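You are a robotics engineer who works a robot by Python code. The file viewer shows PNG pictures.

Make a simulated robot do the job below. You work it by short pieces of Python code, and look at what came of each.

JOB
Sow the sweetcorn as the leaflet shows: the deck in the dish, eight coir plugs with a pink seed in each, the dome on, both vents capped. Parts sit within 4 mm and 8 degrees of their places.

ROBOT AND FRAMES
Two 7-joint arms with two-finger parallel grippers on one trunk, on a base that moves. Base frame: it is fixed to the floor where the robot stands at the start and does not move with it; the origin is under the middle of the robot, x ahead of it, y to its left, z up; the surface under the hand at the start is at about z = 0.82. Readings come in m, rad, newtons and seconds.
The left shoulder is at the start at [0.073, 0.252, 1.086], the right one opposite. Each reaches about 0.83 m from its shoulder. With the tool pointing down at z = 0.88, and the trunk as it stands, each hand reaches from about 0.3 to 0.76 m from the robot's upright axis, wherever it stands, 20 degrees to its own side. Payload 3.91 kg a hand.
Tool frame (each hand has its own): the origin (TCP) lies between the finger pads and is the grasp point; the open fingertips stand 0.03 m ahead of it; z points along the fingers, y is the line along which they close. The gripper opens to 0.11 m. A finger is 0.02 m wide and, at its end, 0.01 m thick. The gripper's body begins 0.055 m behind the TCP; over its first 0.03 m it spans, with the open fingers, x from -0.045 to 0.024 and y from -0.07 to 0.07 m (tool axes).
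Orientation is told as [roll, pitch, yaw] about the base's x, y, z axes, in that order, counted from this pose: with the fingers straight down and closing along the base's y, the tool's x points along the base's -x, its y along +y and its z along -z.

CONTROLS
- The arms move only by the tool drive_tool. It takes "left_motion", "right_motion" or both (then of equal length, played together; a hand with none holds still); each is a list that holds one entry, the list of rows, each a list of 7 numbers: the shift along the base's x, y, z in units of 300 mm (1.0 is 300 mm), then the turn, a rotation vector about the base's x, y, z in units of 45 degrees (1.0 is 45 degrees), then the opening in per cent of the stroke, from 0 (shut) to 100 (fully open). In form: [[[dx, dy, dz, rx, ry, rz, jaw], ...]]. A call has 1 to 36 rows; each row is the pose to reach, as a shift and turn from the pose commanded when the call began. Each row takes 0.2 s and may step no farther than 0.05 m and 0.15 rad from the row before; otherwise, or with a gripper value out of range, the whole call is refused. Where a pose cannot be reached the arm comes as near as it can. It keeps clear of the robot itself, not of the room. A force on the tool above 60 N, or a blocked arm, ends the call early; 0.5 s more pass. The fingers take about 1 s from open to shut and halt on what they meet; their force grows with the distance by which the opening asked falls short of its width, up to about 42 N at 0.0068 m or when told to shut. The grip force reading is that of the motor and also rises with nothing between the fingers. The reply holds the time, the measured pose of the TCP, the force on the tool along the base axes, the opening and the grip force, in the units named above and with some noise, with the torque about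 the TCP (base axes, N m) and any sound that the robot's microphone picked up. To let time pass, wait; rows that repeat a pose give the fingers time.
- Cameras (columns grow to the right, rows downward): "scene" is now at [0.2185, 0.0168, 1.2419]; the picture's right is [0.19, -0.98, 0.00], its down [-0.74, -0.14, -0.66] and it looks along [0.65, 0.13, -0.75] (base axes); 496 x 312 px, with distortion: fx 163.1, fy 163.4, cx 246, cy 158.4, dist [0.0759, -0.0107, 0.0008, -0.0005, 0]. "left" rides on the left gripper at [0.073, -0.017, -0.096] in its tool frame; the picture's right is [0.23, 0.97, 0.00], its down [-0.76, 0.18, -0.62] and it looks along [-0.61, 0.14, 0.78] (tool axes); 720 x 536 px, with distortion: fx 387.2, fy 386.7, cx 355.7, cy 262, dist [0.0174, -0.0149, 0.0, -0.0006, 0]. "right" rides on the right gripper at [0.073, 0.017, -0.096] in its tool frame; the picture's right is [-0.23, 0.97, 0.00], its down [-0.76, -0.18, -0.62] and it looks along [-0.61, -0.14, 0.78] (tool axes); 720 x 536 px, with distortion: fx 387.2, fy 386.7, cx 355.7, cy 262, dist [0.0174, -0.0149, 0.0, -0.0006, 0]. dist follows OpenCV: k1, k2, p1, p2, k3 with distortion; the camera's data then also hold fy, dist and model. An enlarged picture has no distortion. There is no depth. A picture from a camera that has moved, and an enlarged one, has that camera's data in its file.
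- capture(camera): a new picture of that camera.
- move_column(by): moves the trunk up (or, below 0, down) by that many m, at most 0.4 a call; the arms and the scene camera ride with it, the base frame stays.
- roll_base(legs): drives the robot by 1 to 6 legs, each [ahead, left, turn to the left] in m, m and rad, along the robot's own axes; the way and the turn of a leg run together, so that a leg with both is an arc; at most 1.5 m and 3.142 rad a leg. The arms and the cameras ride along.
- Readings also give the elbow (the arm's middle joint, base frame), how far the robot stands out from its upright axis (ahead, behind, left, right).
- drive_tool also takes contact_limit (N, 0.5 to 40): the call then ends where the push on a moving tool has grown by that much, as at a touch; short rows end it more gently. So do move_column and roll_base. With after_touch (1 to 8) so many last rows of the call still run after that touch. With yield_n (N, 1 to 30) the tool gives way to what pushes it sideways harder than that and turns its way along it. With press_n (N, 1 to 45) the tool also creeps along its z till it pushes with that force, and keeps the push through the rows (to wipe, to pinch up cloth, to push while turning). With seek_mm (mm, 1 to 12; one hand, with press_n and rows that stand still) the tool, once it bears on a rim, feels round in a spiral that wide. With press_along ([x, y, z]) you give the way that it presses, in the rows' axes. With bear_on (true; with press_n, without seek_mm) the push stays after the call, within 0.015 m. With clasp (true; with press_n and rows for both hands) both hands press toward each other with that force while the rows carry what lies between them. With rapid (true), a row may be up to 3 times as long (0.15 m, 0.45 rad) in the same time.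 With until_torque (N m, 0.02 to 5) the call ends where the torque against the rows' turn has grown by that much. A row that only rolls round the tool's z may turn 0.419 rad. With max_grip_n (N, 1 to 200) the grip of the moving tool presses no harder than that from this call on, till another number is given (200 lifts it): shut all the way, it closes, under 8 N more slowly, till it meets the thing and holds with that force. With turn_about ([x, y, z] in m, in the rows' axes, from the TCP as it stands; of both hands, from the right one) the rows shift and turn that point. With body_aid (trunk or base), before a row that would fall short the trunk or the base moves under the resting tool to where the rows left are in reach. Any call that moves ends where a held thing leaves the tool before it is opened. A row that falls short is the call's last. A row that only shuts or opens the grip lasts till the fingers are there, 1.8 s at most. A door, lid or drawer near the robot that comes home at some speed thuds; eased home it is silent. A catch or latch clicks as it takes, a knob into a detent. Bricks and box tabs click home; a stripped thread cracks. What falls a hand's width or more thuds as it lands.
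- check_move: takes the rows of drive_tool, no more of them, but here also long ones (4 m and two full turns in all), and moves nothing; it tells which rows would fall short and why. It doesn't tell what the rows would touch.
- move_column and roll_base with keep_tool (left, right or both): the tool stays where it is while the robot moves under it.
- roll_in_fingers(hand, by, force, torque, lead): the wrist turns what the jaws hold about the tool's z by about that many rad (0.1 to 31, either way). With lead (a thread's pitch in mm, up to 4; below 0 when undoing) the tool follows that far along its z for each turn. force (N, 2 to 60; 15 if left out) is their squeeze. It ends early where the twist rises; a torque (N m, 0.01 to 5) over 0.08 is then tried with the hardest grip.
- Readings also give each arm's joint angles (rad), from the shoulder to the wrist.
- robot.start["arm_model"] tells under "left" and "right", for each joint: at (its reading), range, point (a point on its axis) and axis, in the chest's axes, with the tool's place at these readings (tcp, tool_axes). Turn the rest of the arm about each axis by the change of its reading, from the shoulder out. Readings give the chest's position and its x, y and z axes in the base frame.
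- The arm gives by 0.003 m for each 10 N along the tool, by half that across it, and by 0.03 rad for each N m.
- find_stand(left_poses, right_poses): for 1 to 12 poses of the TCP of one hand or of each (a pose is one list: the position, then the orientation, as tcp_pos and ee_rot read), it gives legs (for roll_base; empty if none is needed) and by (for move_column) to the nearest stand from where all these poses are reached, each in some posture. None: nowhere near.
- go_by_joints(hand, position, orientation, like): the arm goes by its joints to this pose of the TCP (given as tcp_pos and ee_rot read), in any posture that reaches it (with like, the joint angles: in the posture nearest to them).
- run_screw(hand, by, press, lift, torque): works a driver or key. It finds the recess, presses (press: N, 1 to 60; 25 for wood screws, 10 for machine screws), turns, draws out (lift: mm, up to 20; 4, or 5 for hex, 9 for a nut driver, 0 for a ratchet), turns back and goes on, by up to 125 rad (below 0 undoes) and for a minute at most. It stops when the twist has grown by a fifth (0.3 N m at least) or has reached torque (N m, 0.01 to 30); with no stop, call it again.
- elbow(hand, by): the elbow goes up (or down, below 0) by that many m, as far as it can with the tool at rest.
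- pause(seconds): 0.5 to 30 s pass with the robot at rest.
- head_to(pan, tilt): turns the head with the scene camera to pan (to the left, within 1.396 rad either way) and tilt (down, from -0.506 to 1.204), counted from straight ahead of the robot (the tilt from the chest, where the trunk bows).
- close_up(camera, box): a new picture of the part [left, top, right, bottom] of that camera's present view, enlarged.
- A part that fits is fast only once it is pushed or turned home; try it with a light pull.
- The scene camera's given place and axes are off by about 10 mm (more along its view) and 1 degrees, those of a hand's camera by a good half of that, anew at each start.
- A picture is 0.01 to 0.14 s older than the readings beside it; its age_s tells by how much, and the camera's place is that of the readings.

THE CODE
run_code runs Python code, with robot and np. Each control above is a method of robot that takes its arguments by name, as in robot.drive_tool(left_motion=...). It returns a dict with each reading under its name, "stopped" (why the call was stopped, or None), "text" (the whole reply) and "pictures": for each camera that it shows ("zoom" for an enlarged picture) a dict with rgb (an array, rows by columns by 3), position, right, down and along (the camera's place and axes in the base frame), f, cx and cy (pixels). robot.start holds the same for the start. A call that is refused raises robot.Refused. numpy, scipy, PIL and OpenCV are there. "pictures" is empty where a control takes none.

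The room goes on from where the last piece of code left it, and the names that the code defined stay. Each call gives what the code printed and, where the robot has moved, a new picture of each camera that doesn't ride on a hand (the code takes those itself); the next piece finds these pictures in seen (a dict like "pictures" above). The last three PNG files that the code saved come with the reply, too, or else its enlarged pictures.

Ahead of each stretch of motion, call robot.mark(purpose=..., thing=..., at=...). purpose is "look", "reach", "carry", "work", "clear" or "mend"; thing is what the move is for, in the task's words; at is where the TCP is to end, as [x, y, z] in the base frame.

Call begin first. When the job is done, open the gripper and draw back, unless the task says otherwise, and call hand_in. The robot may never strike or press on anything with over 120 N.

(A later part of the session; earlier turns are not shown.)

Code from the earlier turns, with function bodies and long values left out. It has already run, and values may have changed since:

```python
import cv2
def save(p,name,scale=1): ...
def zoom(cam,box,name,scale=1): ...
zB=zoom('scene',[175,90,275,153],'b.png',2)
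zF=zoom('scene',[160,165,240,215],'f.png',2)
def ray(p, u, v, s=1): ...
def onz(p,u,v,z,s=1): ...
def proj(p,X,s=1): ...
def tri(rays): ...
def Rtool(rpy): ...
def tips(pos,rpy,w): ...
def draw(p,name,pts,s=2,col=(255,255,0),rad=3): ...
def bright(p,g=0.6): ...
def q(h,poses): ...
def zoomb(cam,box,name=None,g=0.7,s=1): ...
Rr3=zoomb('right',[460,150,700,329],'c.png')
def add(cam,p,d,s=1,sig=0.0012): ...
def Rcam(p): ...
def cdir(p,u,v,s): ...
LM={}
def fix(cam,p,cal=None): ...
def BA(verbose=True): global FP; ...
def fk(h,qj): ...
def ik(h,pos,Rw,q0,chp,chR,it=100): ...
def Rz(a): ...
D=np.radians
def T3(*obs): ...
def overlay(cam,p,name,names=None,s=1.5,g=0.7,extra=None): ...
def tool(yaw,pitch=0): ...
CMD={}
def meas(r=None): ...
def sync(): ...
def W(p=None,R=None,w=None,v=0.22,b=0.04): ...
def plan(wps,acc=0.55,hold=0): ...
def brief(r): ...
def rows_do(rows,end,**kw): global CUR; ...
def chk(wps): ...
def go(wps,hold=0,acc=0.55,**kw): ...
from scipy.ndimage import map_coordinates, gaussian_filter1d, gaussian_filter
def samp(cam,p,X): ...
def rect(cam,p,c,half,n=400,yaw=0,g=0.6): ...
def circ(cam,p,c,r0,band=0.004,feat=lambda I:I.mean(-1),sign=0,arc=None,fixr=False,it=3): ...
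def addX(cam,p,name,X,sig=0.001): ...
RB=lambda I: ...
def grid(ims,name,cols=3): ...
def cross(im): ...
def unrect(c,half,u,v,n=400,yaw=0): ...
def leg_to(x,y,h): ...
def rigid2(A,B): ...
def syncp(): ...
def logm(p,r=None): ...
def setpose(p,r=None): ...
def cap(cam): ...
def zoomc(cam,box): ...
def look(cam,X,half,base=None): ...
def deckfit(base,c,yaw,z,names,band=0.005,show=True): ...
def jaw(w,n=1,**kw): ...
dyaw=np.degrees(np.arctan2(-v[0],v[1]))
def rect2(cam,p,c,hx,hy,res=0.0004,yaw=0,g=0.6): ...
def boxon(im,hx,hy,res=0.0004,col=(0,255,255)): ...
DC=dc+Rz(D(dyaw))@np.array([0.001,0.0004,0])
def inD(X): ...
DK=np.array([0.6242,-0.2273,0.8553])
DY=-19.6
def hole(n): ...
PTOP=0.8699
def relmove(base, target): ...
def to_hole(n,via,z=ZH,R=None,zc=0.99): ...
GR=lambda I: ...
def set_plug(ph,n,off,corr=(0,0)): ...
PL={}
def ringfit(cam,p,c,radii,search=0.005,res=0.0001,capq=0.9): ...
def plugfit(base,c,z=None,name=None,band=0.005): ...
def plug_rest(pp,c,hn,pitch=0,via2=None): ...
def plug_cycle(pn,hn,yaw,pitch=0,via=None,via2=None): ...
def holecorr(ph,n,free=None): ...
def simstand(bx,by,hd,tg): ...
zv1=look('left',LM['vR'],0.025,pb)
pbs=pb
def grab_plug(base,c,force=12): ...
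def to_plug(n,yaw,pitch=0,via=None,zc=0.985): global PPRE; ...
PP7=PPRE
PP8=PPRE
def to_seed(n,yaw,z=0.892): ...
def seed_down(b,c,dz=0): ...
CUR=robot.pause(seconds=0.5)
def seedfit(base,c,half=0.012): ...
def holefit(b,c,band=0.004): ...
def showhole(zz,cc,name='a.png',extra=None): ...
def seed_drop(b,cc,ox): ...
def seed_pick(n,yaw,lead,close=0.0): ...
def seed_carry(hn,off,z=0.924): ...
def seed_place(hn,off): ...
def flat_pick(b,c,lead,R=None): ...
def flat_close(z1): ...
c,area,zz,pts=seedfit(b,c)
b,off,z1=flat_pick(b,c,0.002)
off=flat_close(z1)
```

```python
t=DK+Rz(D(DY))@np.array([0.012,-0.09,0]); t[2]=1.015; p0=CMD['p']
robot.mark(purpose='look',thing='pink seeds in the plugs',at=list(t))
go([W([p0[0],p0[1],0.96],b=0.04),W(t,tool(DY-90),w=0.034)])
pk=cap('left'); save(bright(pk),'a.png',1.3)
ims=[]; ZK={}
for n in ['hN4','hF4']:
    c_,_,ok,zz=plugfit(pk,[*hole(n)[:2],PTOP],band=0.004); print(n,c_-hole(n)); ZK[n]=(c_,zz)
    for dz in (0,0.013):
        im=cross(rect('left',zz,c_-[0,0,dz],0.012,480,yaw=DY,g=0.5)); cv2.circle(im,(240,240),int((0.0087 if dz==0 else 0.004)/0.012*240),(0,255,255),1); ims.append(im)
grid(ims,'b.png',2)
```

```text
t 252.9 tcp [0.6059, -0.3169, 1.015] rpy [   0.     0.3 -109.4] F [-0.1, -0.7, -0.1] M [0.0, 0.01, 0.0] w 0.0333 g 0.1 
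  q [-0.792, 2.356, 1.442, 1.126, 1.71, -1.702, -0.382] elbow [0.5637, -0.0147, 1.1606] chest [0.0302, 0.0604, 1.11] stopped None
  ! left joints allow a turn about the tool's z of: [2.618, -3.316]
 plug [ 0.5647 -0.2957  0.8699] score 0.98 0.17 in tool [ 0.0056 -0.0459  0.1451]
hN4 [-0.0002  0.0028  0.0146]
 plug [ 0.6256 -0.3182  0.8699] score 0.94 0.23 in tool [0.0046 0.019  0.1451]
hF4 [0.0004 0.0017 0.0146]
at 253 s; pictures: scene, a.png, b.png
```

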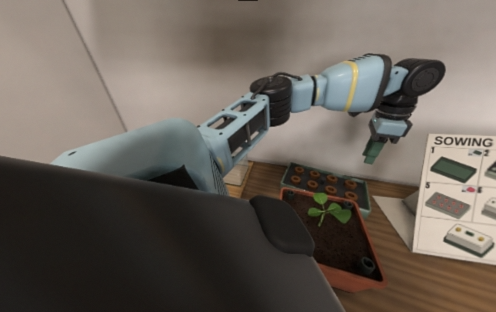

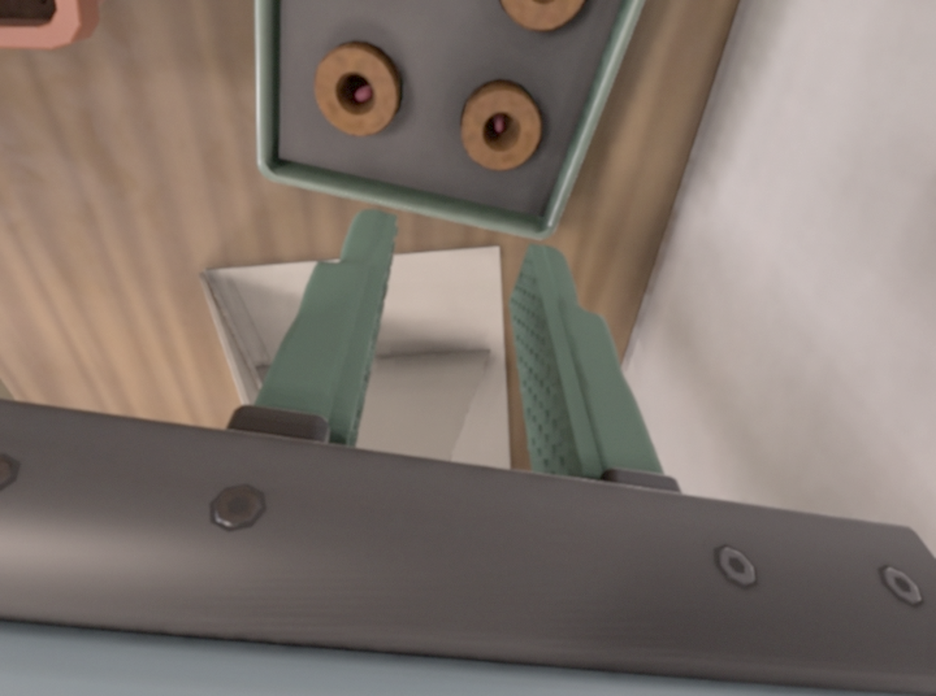

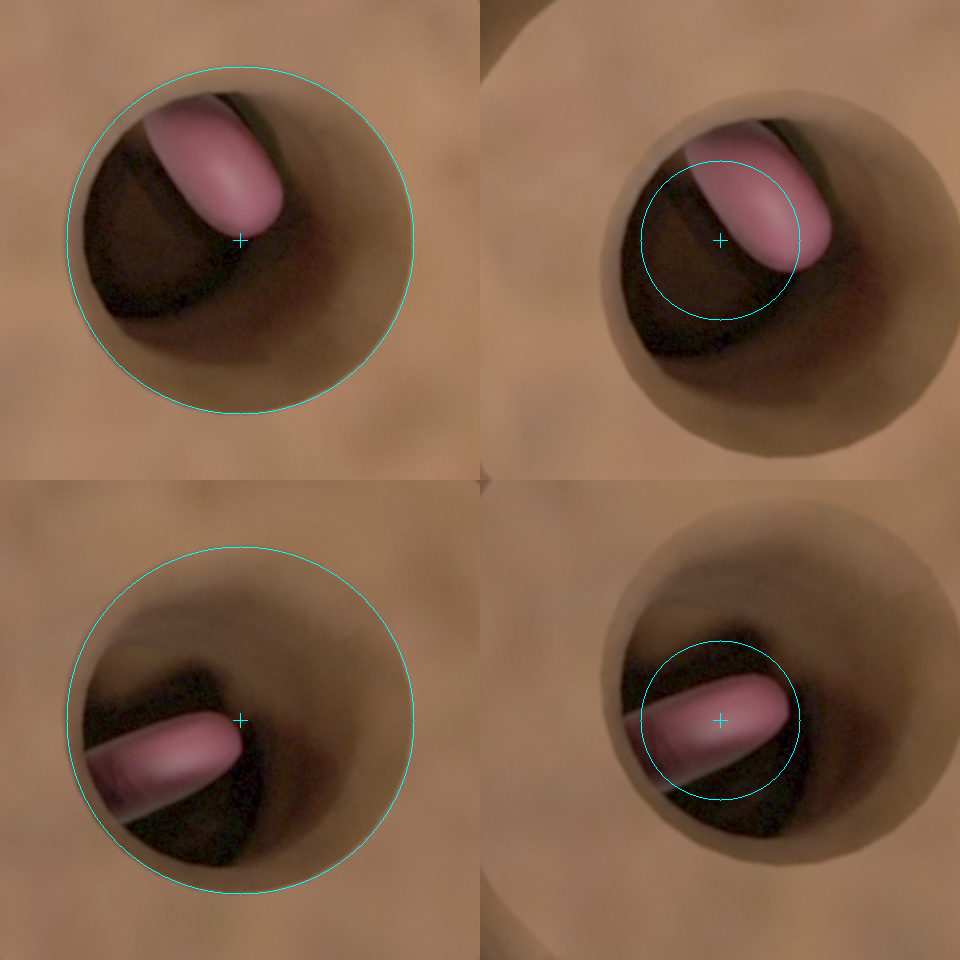

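```python
DOC=np.array([0.6908,0.185,0.899]); DOY=-8.7
robot.mark(purpose='reach',thing='dome',at=[DOC[0],DOC[1],0.935])
go([W([0.67,0.1,1.0],tool(DOY-90),b=0.08),W([DOC[0],DOC[1],0.975],v=0.18)])
pm=cap('left'); overlay('left',pm,'a.png',['vL','vR'],s=1.3,extra={'c':DOC+[0,0,0.025]})
zh=look('left',DOC+[0,0,0.015],0.04,pm); save(bright(zh),'b.png',1.3)
zv2=look('left',LM['vR'],0.022,pm); save(bright(zv2),'c.png')
```

```text
t 256.2 tcp [0.6917, 0.1837, 0.9751] rpy [  0.1   0.1 -98.7] F [0.1, 0.2, -0.1] M [-0.01, 0.0, 0.0] w 0.0333 g 0.0 
  q [-0.841, 0.972, 1.695, 1.876, 1.543, -1.888, -0.834] elbow [0.484, 0.393, 1.0664] chest [0.0317, 0.0587, 1.1099] stopped None
  ! left joints allow a turn about the tool's z of: [2.094, -3.84]
at 256 s; pictures: scene, a.png, b.png, c.png
```

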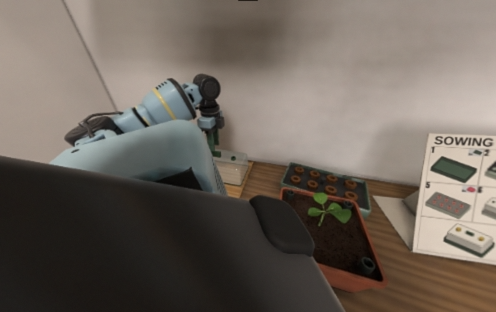

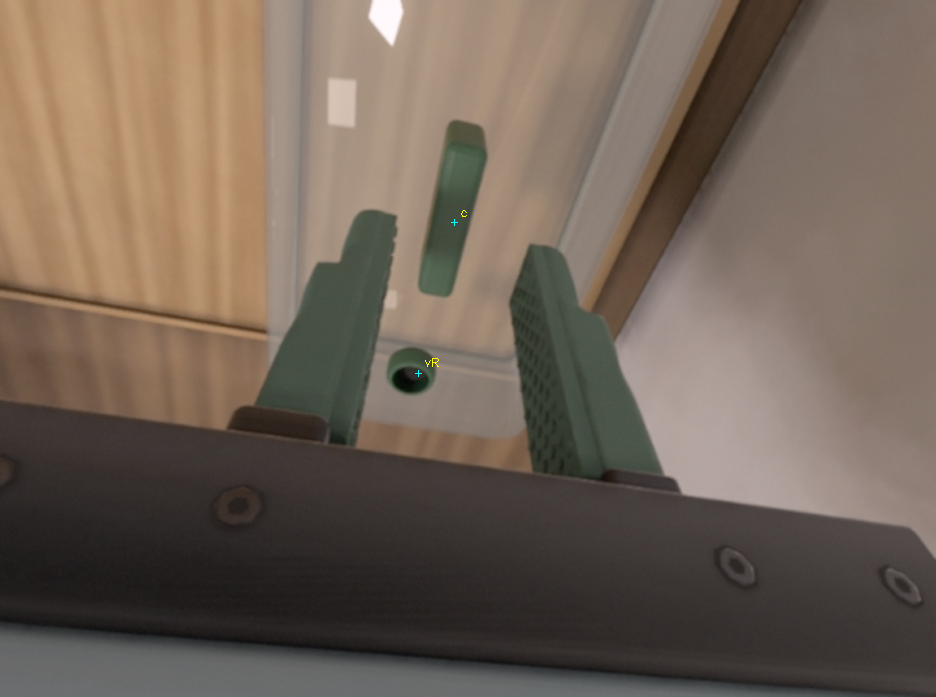

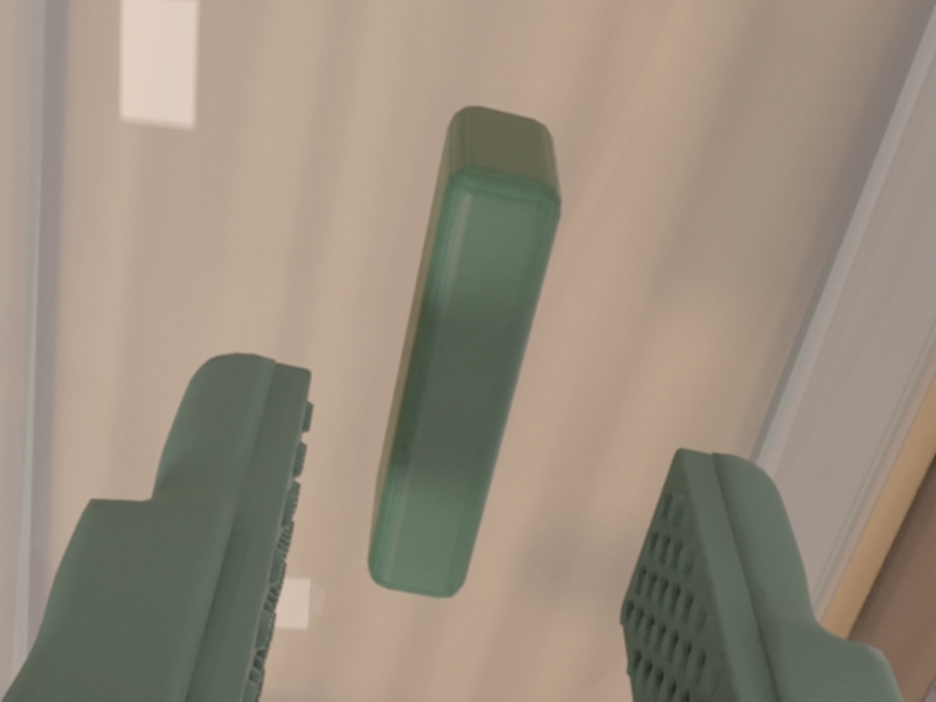

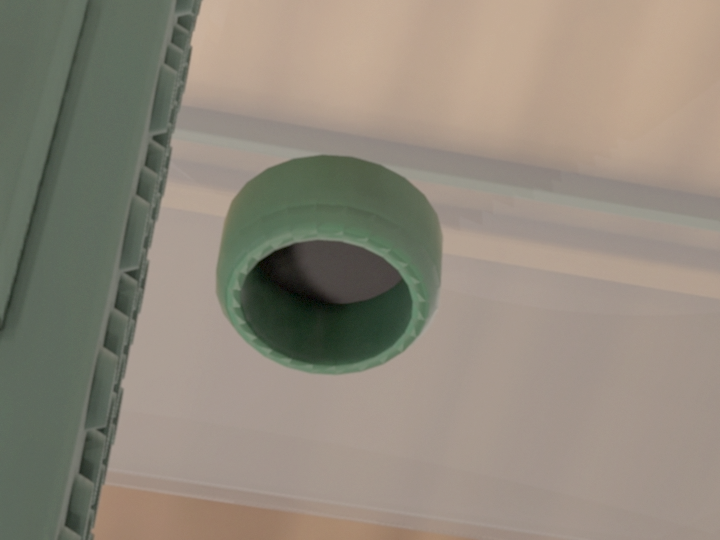

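```python
grid([bright(zv1)['rgb'],bright(zv2)['rgb']],'a.png',2)
rs=[]
for cam,p in (('left',zv1),('left',zv2),('right',Rr3),('scene',zB)):
    c_,s1,s0=ringfit(cam,p,[0.679,0.107,0.909],[0.0073],search=0.004); print(cam,c_,s1,s0)
    o=fix(cam,p)['position']; rs.append((o,(c_-o)/np.linalg.norm(c_-o)))
print(tri(rs),tri(rs[:2]))
VR=tri(rs)[0]
grid([cross(rect(cam,p,VR,0.016,400,yaw=DOY)) for cam,p in (('left',zv1),('left',zv2),('right',Rr3),('scene',zB))]+[cross(rect(cam,p,DOC+[0,0,0.026],0.04,400,yaw=DOY)) for cam,p in (('left',zh),('left',pbs),('scene',zB))]+[cross(rect('left',zh,DOC,0.04,400,yaw=DOY))],'b.png',4)
```

```text
left [0.6797 0.1086 0.909 ] 0.7172687458699791 0.36111911768973626
left [0.6774 0.1055 0.909 ] 0.7251503059175529 0.29002921347150573
right [0.6797 0.1083 0.909 ] 0.9716110941890856 0.2941834755336167
scene [0.6799 0.109  0.909 ] 0.9762577920563997 0.26919575076717484
(array([0.678 , 0.1078, 0.9109]), [0.0008809951332175855, 0.0005699942061937989, 0.00037538169979994145, 0.0009330224896592827]) (array([0.6781, 0.1075, 0.9115]), [0.0005881267818594389, 0.0005881267818597546])
at 256 s; pictures: a.png, b.png
```

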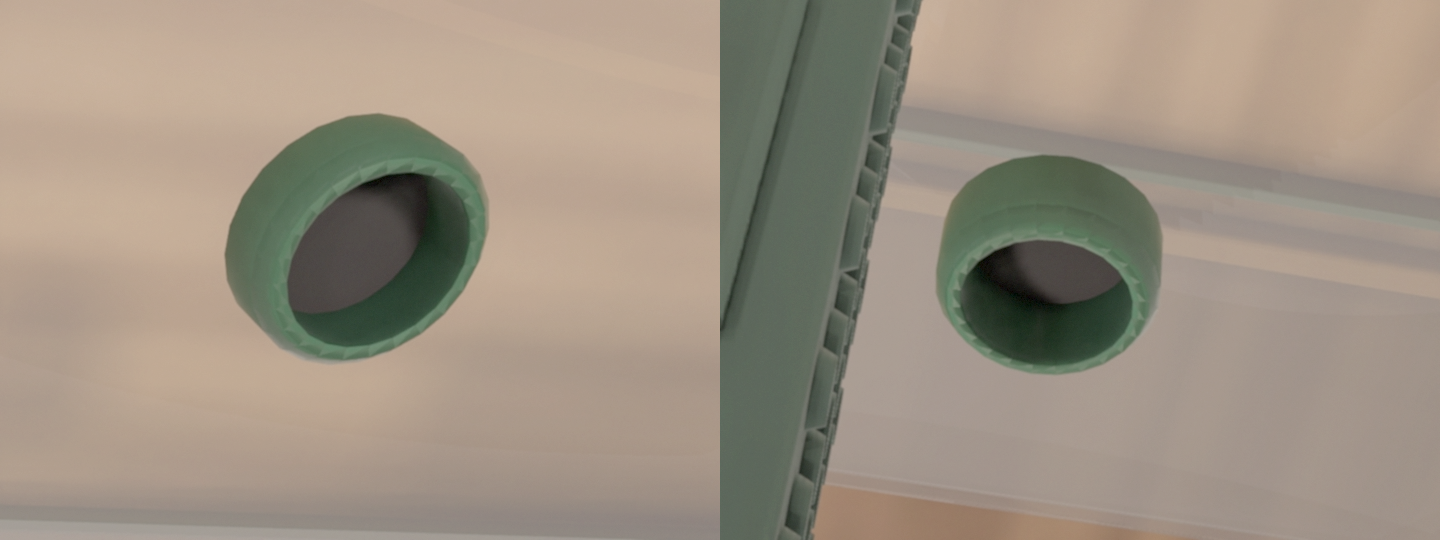

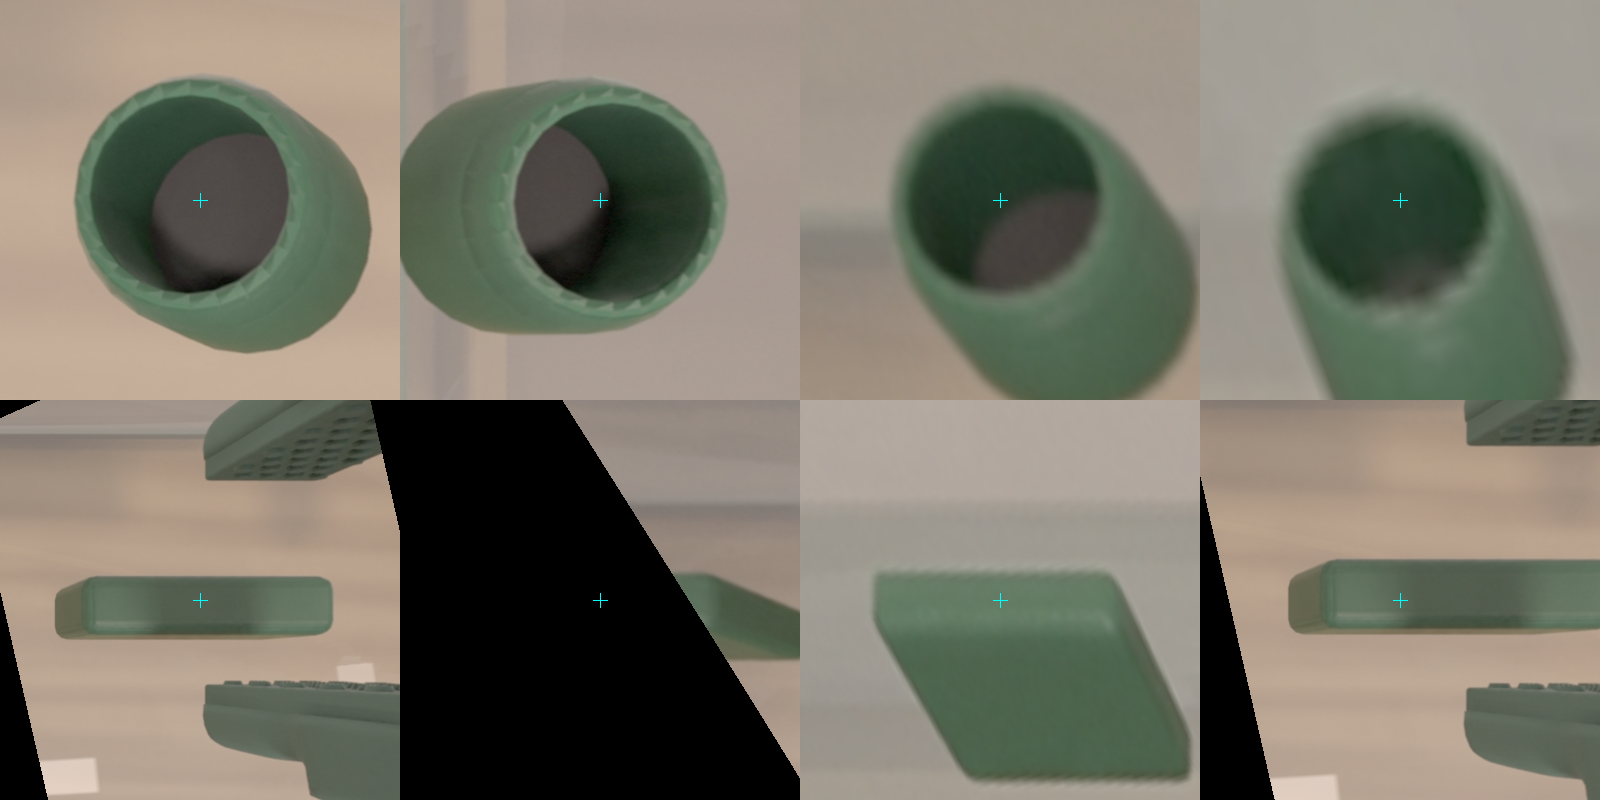

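```python
HC=DOC+Rz(D(DOY))@np.array([-0.001,-0.0006,0]); t=relmove(pm,[HC[0],HC[1],0.938])
robot.mark(purpose='reach',thing='dome',at=[HC[0],HC[1],0.938])
go([W([t[0],t[1],t[2]+0.02],v=0.1,b=0.01),W(t,v=0.08)])
b=cap('left'); zh2=look('left',b['tcp']-[0,0,0.012],0.04,b)
im1=cross(rect('left',zh2,[*b['tcp'][:2],0.9265],0.04,600,yaw=DOY))
c_,s1,s0=ringfit('left',look('left',[0.678,0.1077,0.912],0.02,b),[0.678,0.1077,0.912],[0.008],search=0.004); print(c_,s1,s0)
grid([im1],'a.png',1); save(bright(b),'b.png',1.3)
```

```text
t 257.2 tcp [0.689, 0.1838, 0.9376] rpy [  0.1   0.1 -98.7] F [0.3, -0.5, -0.5] M [0.0, -0.05, 0.03] w 0.0333 g 0.1 
  q [-0.833, 0.939, 1.569, 1.904, 1.501, -1.782, -0.836] elbow [0.4742, 0.3959, 1.0661] chest [0.0314, 0.0594, 1.1128] stopped None
  ! left joints allow a turn about the tool's z of: [2.094, -3.84]
[0.6777 0.108  0.912 ] 0.5609837651301623 0.13963213535280294
at 257 s; pictures: scene, a.png, b.png
```

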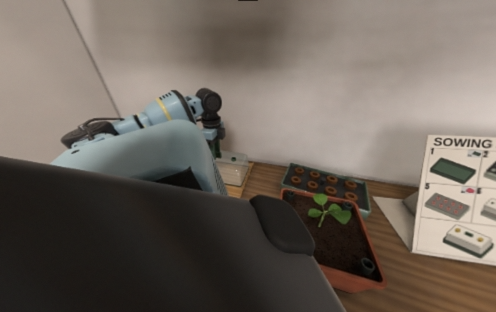

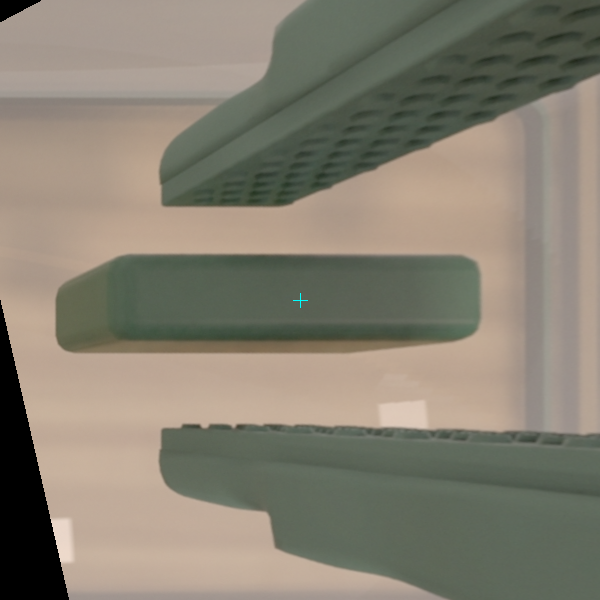

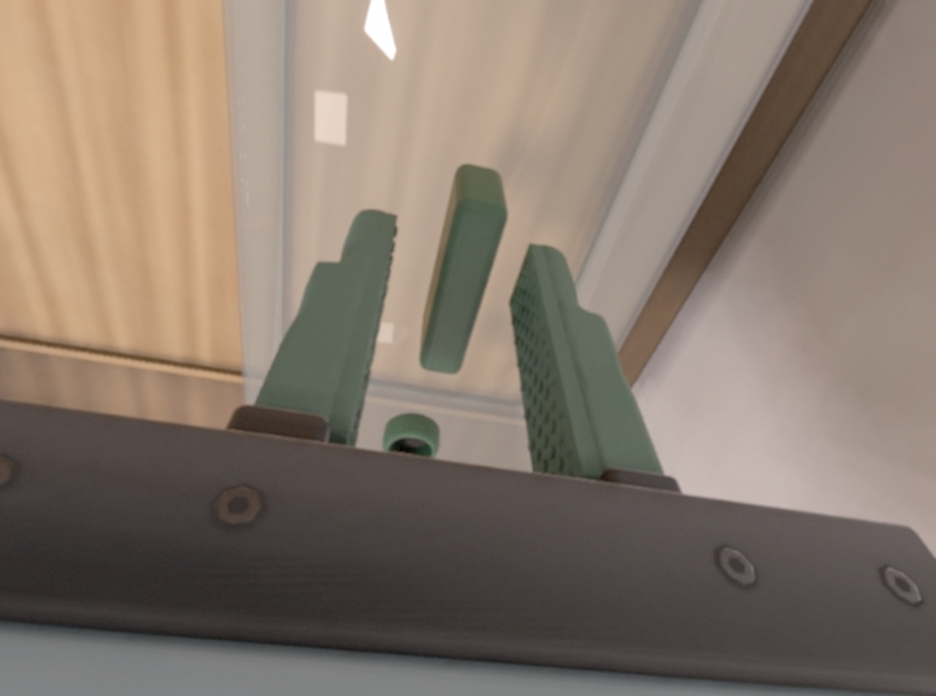

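```python
jaw(0.0,max_grip_n=30)
assert 0.008<CUR['left_width']<0.013
bg=cap('left'); zg=zoomc('left',[180,240,440,400])
robot.mark(purpose='carry',thing='dome',at=[DC[0],DC[1],0.9676])
p0=CMD['p']; print(p0, meas()[0])
T=np.array([0.6243,-0.2272,0.0])
go([W([p0[0]-0.002,p0[1],0.99],v=0.14,b=0.035),W([0.665,0.06,1.015],tool(DOY-92),b=0.08),W([T[0],T[1],1.017],tool(DY-90),v=0.2,b=0.02),W([T[0],T[1],0.985],v=0.06)],acc=0.4)
bd=cap('left'); save(bright(bd),'a.png',1.5)
zM=zoomc('scene',[265,130,395,225]); save(bright(zM),'b.png',2.5)
```

```text
t 258.5 tcp [0.689, 0.1838, 0.9376] rpy [  0.2   0.1 -98.7] F [-0.1, 0.4, -0.1] M [0.0, 0.0, -0.01] w 0.0112 g 27.8 
  q [-0.833, 0.939, 1.569, 1.906, 1.501, -1.782, -0.836] elbow [0.4742, 0.3959, 1.0661] chest [0.0314, 0.0594, 1.1127] stopped None
  ! left joints allow a turn about the tool's z of: [2.094, -3.84]
[0.6888 0.1859 0.9379] [0.689  0.1838 0.9376]
t 262.3 tcp [0.6266, -0.2286, 0.9842] rpy [  -0.2   -0.1 -109.5] F [0.0, 0.6, -0.6] M [-0.01, -0.05, 0.0] w 0.0112 g 27.7 
  q [-0.836, 2.049, 1.477, 1.478, 1.663, -1.681, -0.332] elbow [0.598, 0.0778, 1.1404] chest [0.0315, 0.0593, 1.1127] stopped None
  ! left joints allow a turn about the tool's z of: [2.618, -3.316]
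at 262 s; pictures: scene, a.png, b.png
```

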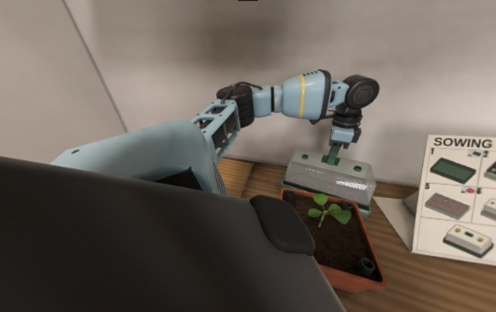

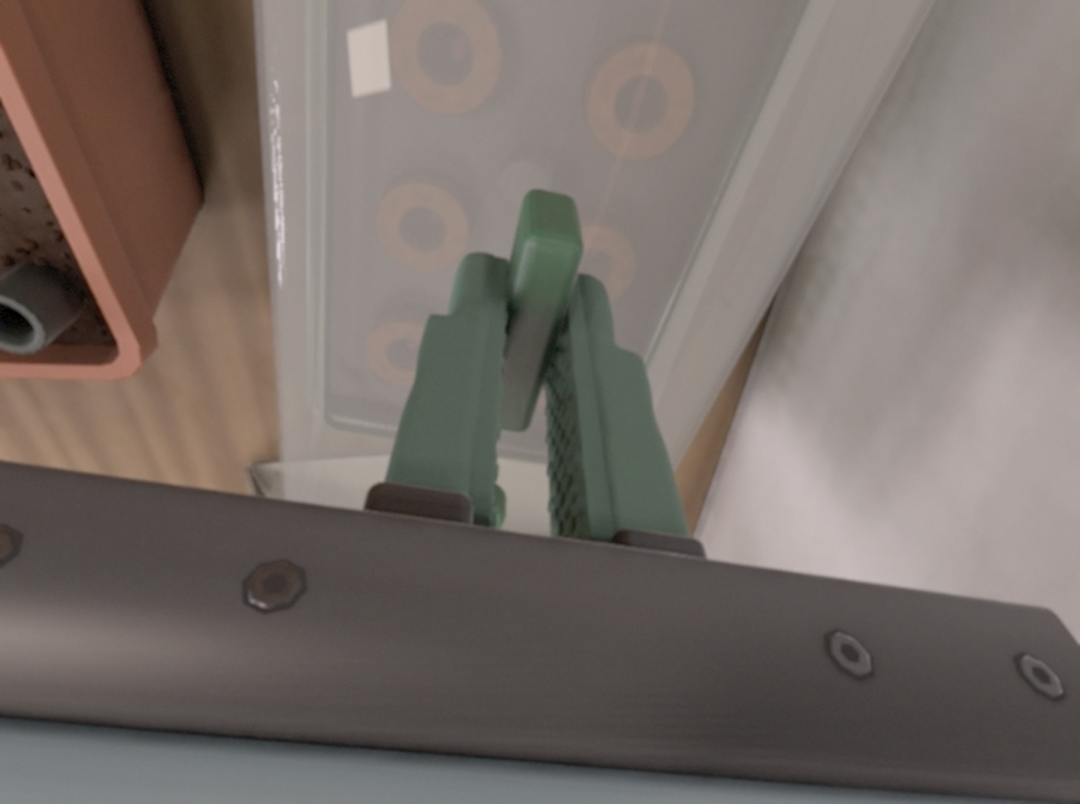

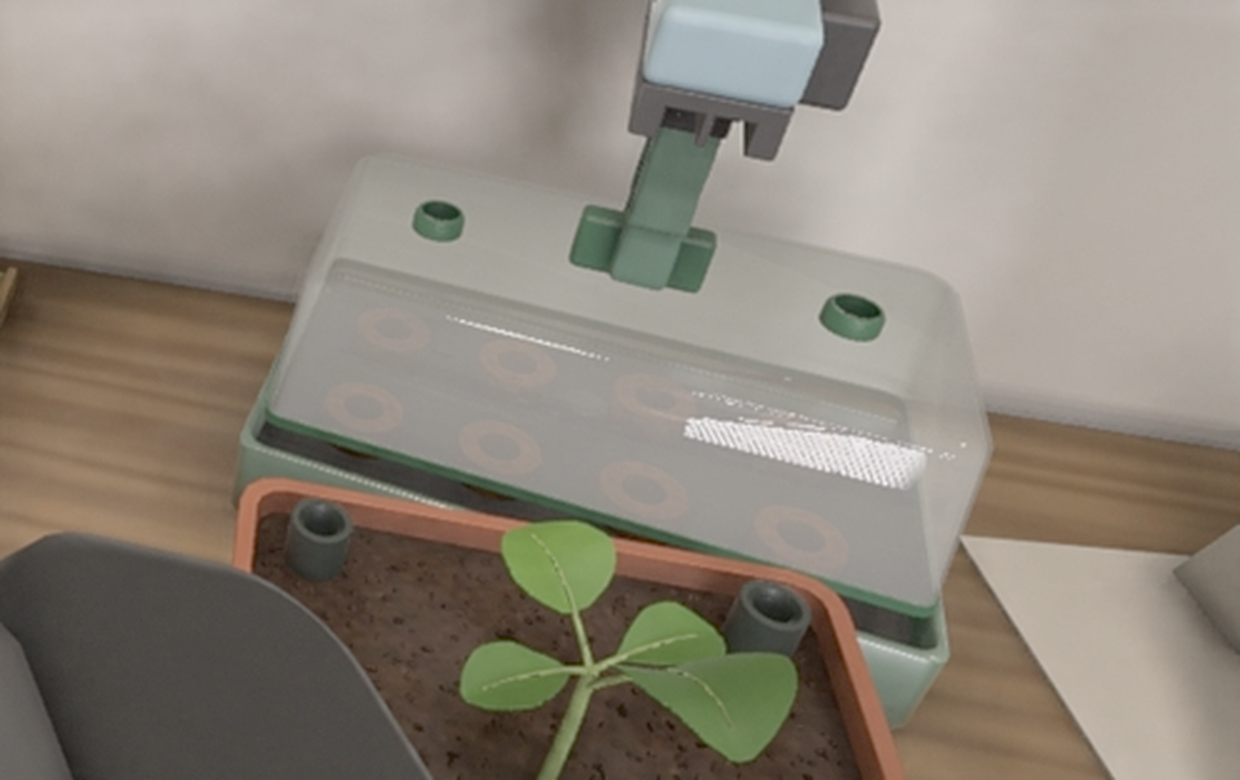

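```python
def stretch(p):
    q=dict(p); I=np.asarray(p['rgb'],float); I=gaussian_filter(I,(1,1,0)); lo,hi=np.percentile(I,[2,98],axis=(0,1)); q['rgb']=np.clip((I-lo)/(hi-lo)*200+30,0,255); return q
for n in ['hN2','hF2','hN3']:
    zz=look('left',[*hole(n)[:2],PTOP],0.028,bd)
    c_,rad,ql=circ('left',zz,[*hole(n)[:2],PTOP],0.0171,band=0.005,feat=RB,sign=-1,it=4); print(n,'vs hole',(c_-hole(n))[:2],'vs placed',(c_-PL[n])[:2],round(rad,4),round(ql,2))
zb_=bd['tcp'][2]-0.9376+0.8255
def st2(im):
    I=im.astype(float); lo,hi=np.percentile(I[I.sum(-1)>0],[3,97]); return np.clip((I-lo)/(hi-lo)*255,0,255).astype('uint8')
zW=zoomc('left',[170,0,570,298])
grid([boxon(rect2('scene',zM,DC,0.09,0.15,yaw=dyaw),0.0735,0.1355),boxon(st2(rect2('left',zW,DC,0.09,0.15,yaw=dyaw)),0.0735,0.1355),
      boxon(rect2('scene',zM,[DC[0],DC[1],zb_],0.09,0.15,yaw=dyaw),0.0665,0.127),boxon(st2(rect2('left',zW,[DC[0],DC[1],zb_+0.002],0.09,0.15,yaw=dyaw)),0.0665,0.127)],'b.png',2)
print(inD(bd['tcp']))
```

```text
hN2 vs hole [0.0019 0.0011] vs placed [0.0003 0.0007] 0.0169 0.79
hF2 vs hole [0.0012 0.0016] vs placed [0.0019 0.0013] 0.0169 0.98
hN3 vs hole [0.0013 0.0018] vs placed [ 0.0008 -0.0002] 0.0169 0.99
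[ 2.7472 -0.1077]
at 262 s; pictures: b.png
```

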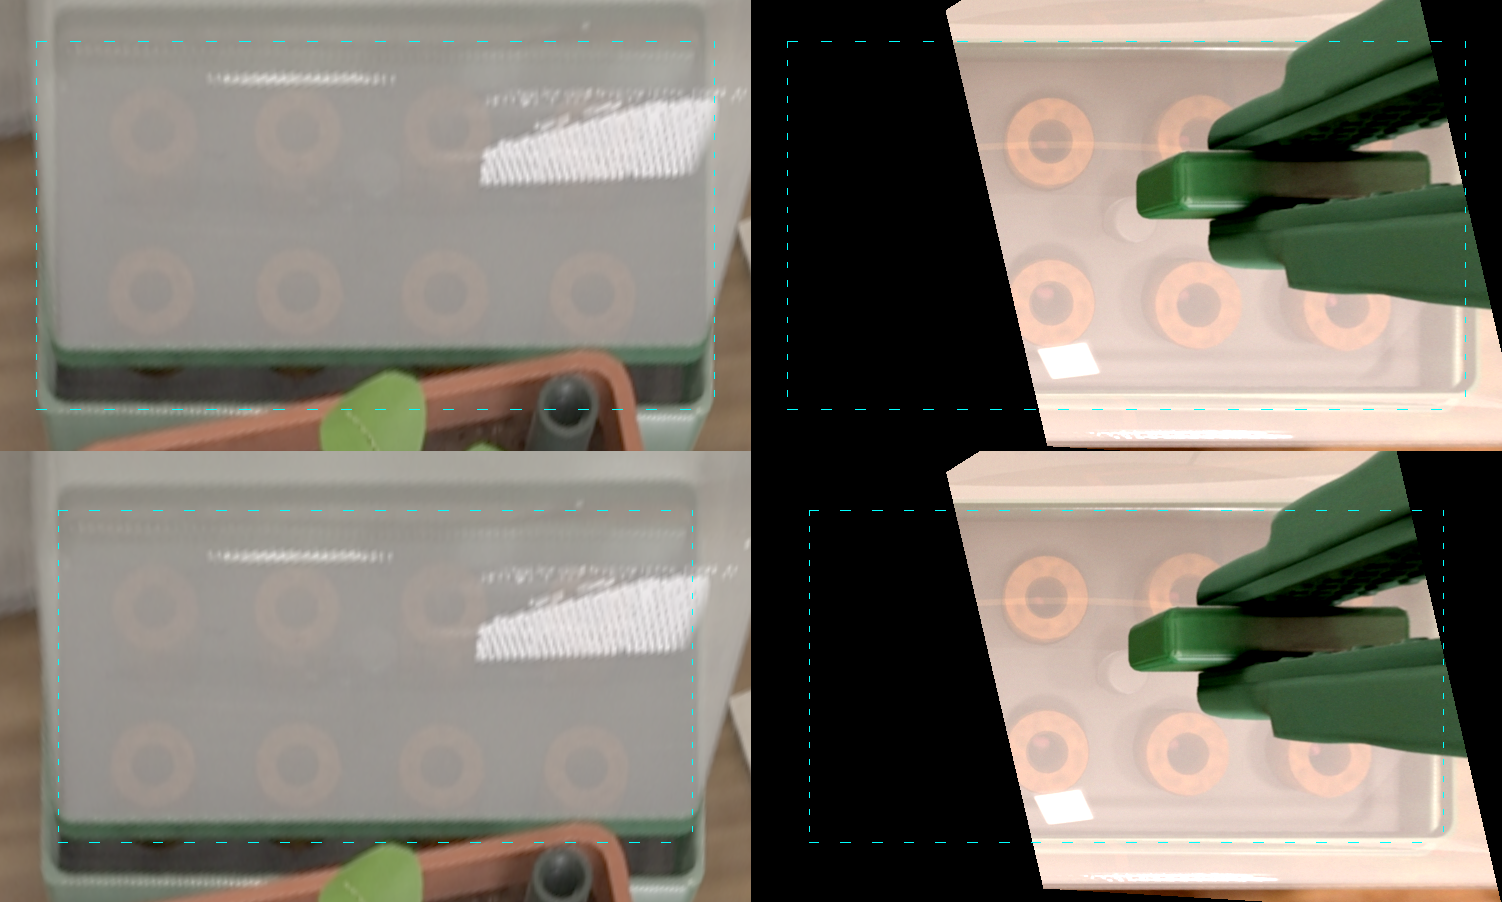

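```python
p0=CMD['p']+Rz(D(dyaw))@np.array([-0.0023,0.0005,0]); Rk=CMD['R']
r=go([W([p0[0],p0[1],0.982],v=0.02,b=0.001),W([p0[0],p0[1],0.962],v=0.015)],contact_limit=4)
CMD['R']=Rk
bd2=cap('left'); zW=zoomc('left',[170,0,570,298])
zM=zoomc('scene',[265,130,395,225]); save(bright(zM),'a.png',2.5)
grid([boxon(rect2('scene',zM,DC,0.09,0.15,yaw=dyaw),0.0735,0.1355),boxon(st2(rect2('left',zW,DC,0.09,0.15,yaw=dyaw)),0.0735,0.1355)],'b.png',2)
print(inD(bd2['tcp']))
```

```text
(resync; off [ 0.001  -0.0032  0.0045] )
t 264.5 tcp [0.6233, -0.2292, 0.9665] rpy [  -0.1    0.1 -109.5] F [-0.3, -0.2, 0.2] M [0.05, -0.1, 0.0] w 0.0112 g 27.8 
  q [-0.808, 2.044, 1.391, 1.504, 1.677, -1.62, -0.321] elbow [0.6005, 0.0798, 1.1404] chest [0.0303, 0.06, 1.1101] stopped stopped in row 8 (left hand): the force on the tool changed by as much as was asked; the commanded pose now lies on the row's line, as far along as the tool got
  ! left joints allow a turn about the tool's z of: [2.618, -3.316]
  ! stopped in row 8 (left hand): the force on the tool changed by as much as was asked; the commanded pose now lies on the row's line, as far along as the tool got
[-0.158  -1.7839]
at 264 s; pictures: scene, a.png, b.png
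```

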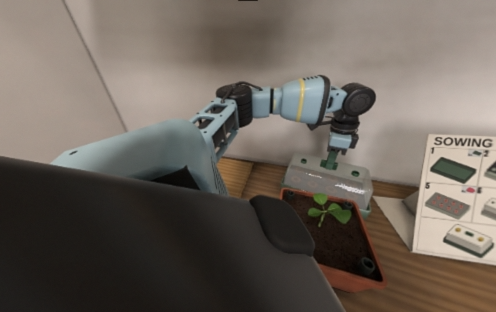

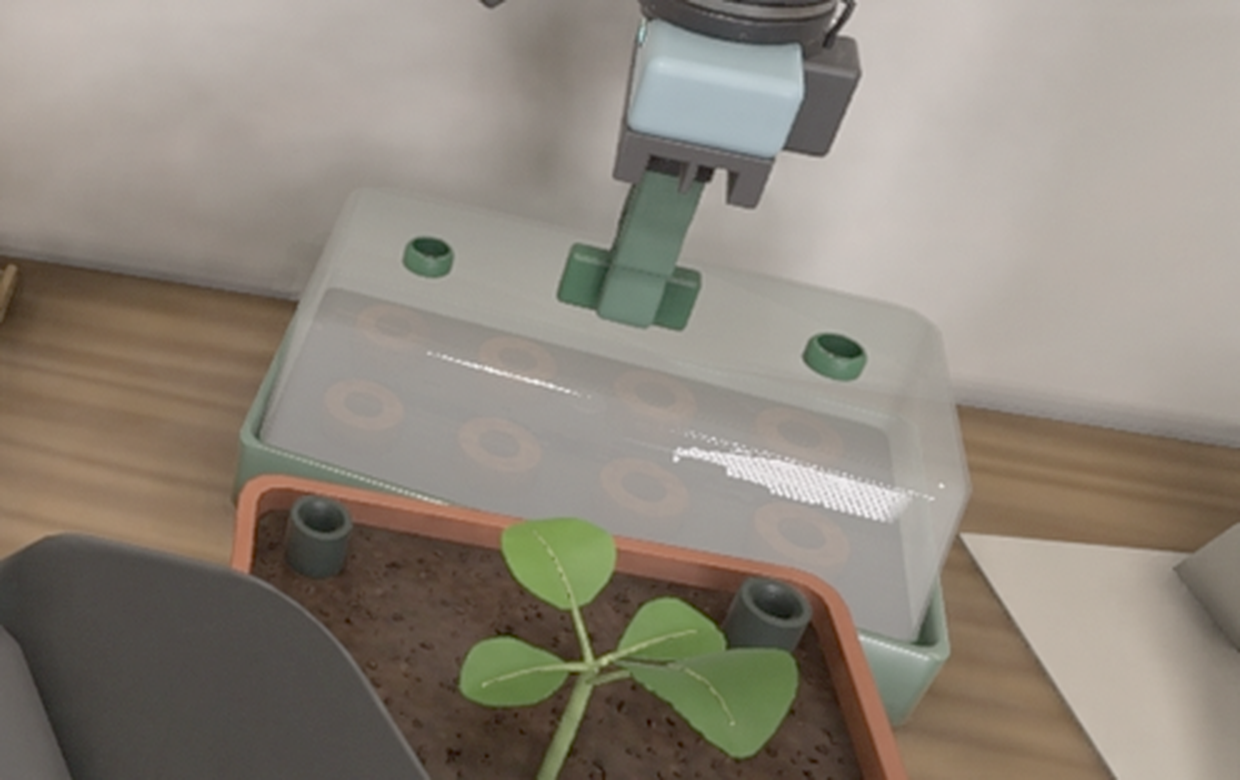

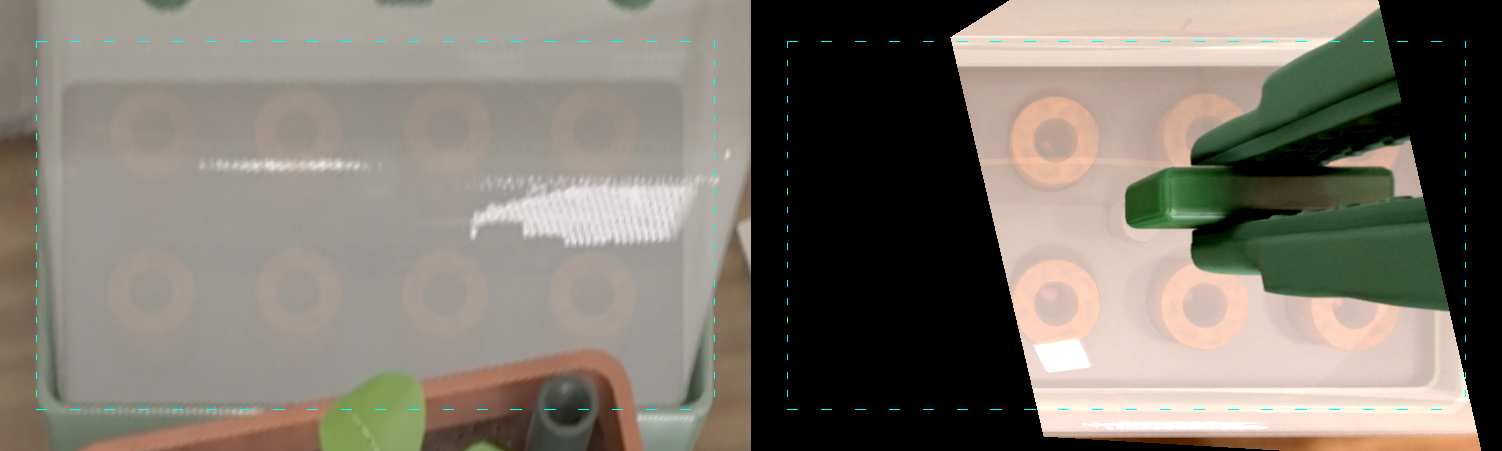

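```python
YL=lambda I:(I[...,0]+I[...,1])/2-I[...,2]
rs=[]
for cam,p,uv,s in (('left',PP7,(286,173),1.2),('left',PP8,(608,160),1.2)):
    rs.append(ray(fix(cam,p),*uv,s))
print(tri(rs))
C2=tri(rs)[0]
ims=[]
for z in (0.840,0.8255):
    ims+=[cross(rect('left',PP7,[C2[0],C2[1],z],0.025,400)),cross(rect('left',PP8,[C2[0],C2[1],z],0.025,400)),cross(rect('scene',zF,[0.405,0.1335,z],0.025,400))]
grid(ims,'a.png',3)
```

```text
(array([0.7869, 0.418 , 0.8382]), [0.001447376186318681, 0.0014473761863186484])
at 264 s; pictures: a.png
```

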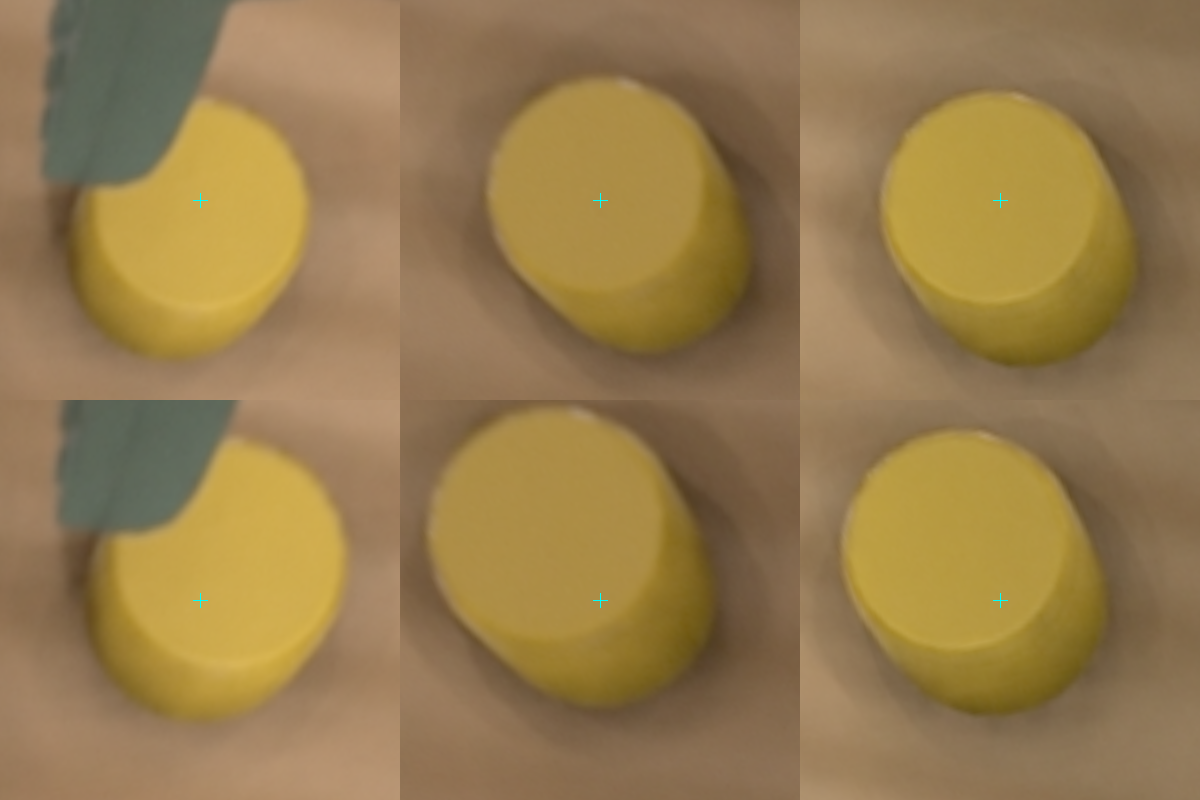

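```python
robot.mark(purpose='clear',thing='dome',at=[DC[0],DC[1],1.02])
jaw(0.034)
CTOP=0.840; RC=tool(-9,-7); C2=np.array([0.787,0.418,CTOP]); COFF=np.array([0,0,0.0222])
P=C2-RC@COFF; print(P)
robot.mark(purpose='reach',thing='vent cap',at=list(P))
p0=CMD['p']
go([W([p0[0],p0[1],1.03],b=0.03),W([0.68,0.1,1.0],tool(-60),w=0.044,b=0.15),W([P[0]-0.005,P[1],0.95],RC,b=0.04),W([P[0],P[1],0.895],v=0.15)])
def capfit(b,c,band=0.004):
    c=np.array(c,float); zz=look('left',c,0.026,b); f=-(b['Rt']@np.array([1.,0,0])); a=np.degrees(np.arctan2(f[1],f[0]))
    cc,rad,ql=circ('left',zz,c,0.0138,band=band,feat=YL,sign=-1,it=4,arc=(a-85,a+85))
    print(' cap',cc,round(rad,5),round(ql,2),'in tool',b['Rt'].T@(cc-b['tcp'])); return cc,rad,ql,zz
b=cap('left'); cc,rad,ql,zz=capfit(b,C2)
im=cross(rect('left',zz,cc,0.025,600,yaw=-9)); cv2.circle(im,(300,300),int(rad/0.025*300),(0,255,255),1); grid([im],'a.png',1)
zM=zoomc('scene',[265,130,395,225]); save(bright(zM),'b.png',2.5)
```

```text
t 265.0 tcp [0.6233, -0.2291, 0.9664] rpy [  -0.1    0.2 -109.5] F [0.3, -0.7, 0.4] M [-0.02, 0.0, 0.03] w 0.0346 g 0.2 
  q [-0.808, 2.044, 1.391, 1.504, 1.677, -1.62, -0.321] elbow [0.6005, 0.0798, 1.1404] chest [0.0304, 0.0599, 1.1101] stopped None
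  ! left joints allow a turn about the tool's z of: [2.618, -3.316]
[0.7843 0.4184 0.862 ]
t 269.7 tcp [0.783, 0.4193, 0.8947] rpy [ 0.1 -7.  -8.9] F [1.0, -0.1, 0.6] M [-0.01, 0.01, 0.0] w 0.0434 g 0.0 
  q [-0.74, 0.853, 1.606, 1.171, 1.285, -1.616, -0.106] elbow [0.4548, 0.4106, 1.0428] chest [0.0316, 0.0583, 1.1106] stopped None
  ! left joints allow a turn about the tool's z of: [2.793, -3.316]
 cap [0.787  0.4169 0.84  ] 0.01416 1.0 in tool [ 0.0024 -0.0018  0.0548]
at 270 s; pictures: scene, a.png, b.png
```

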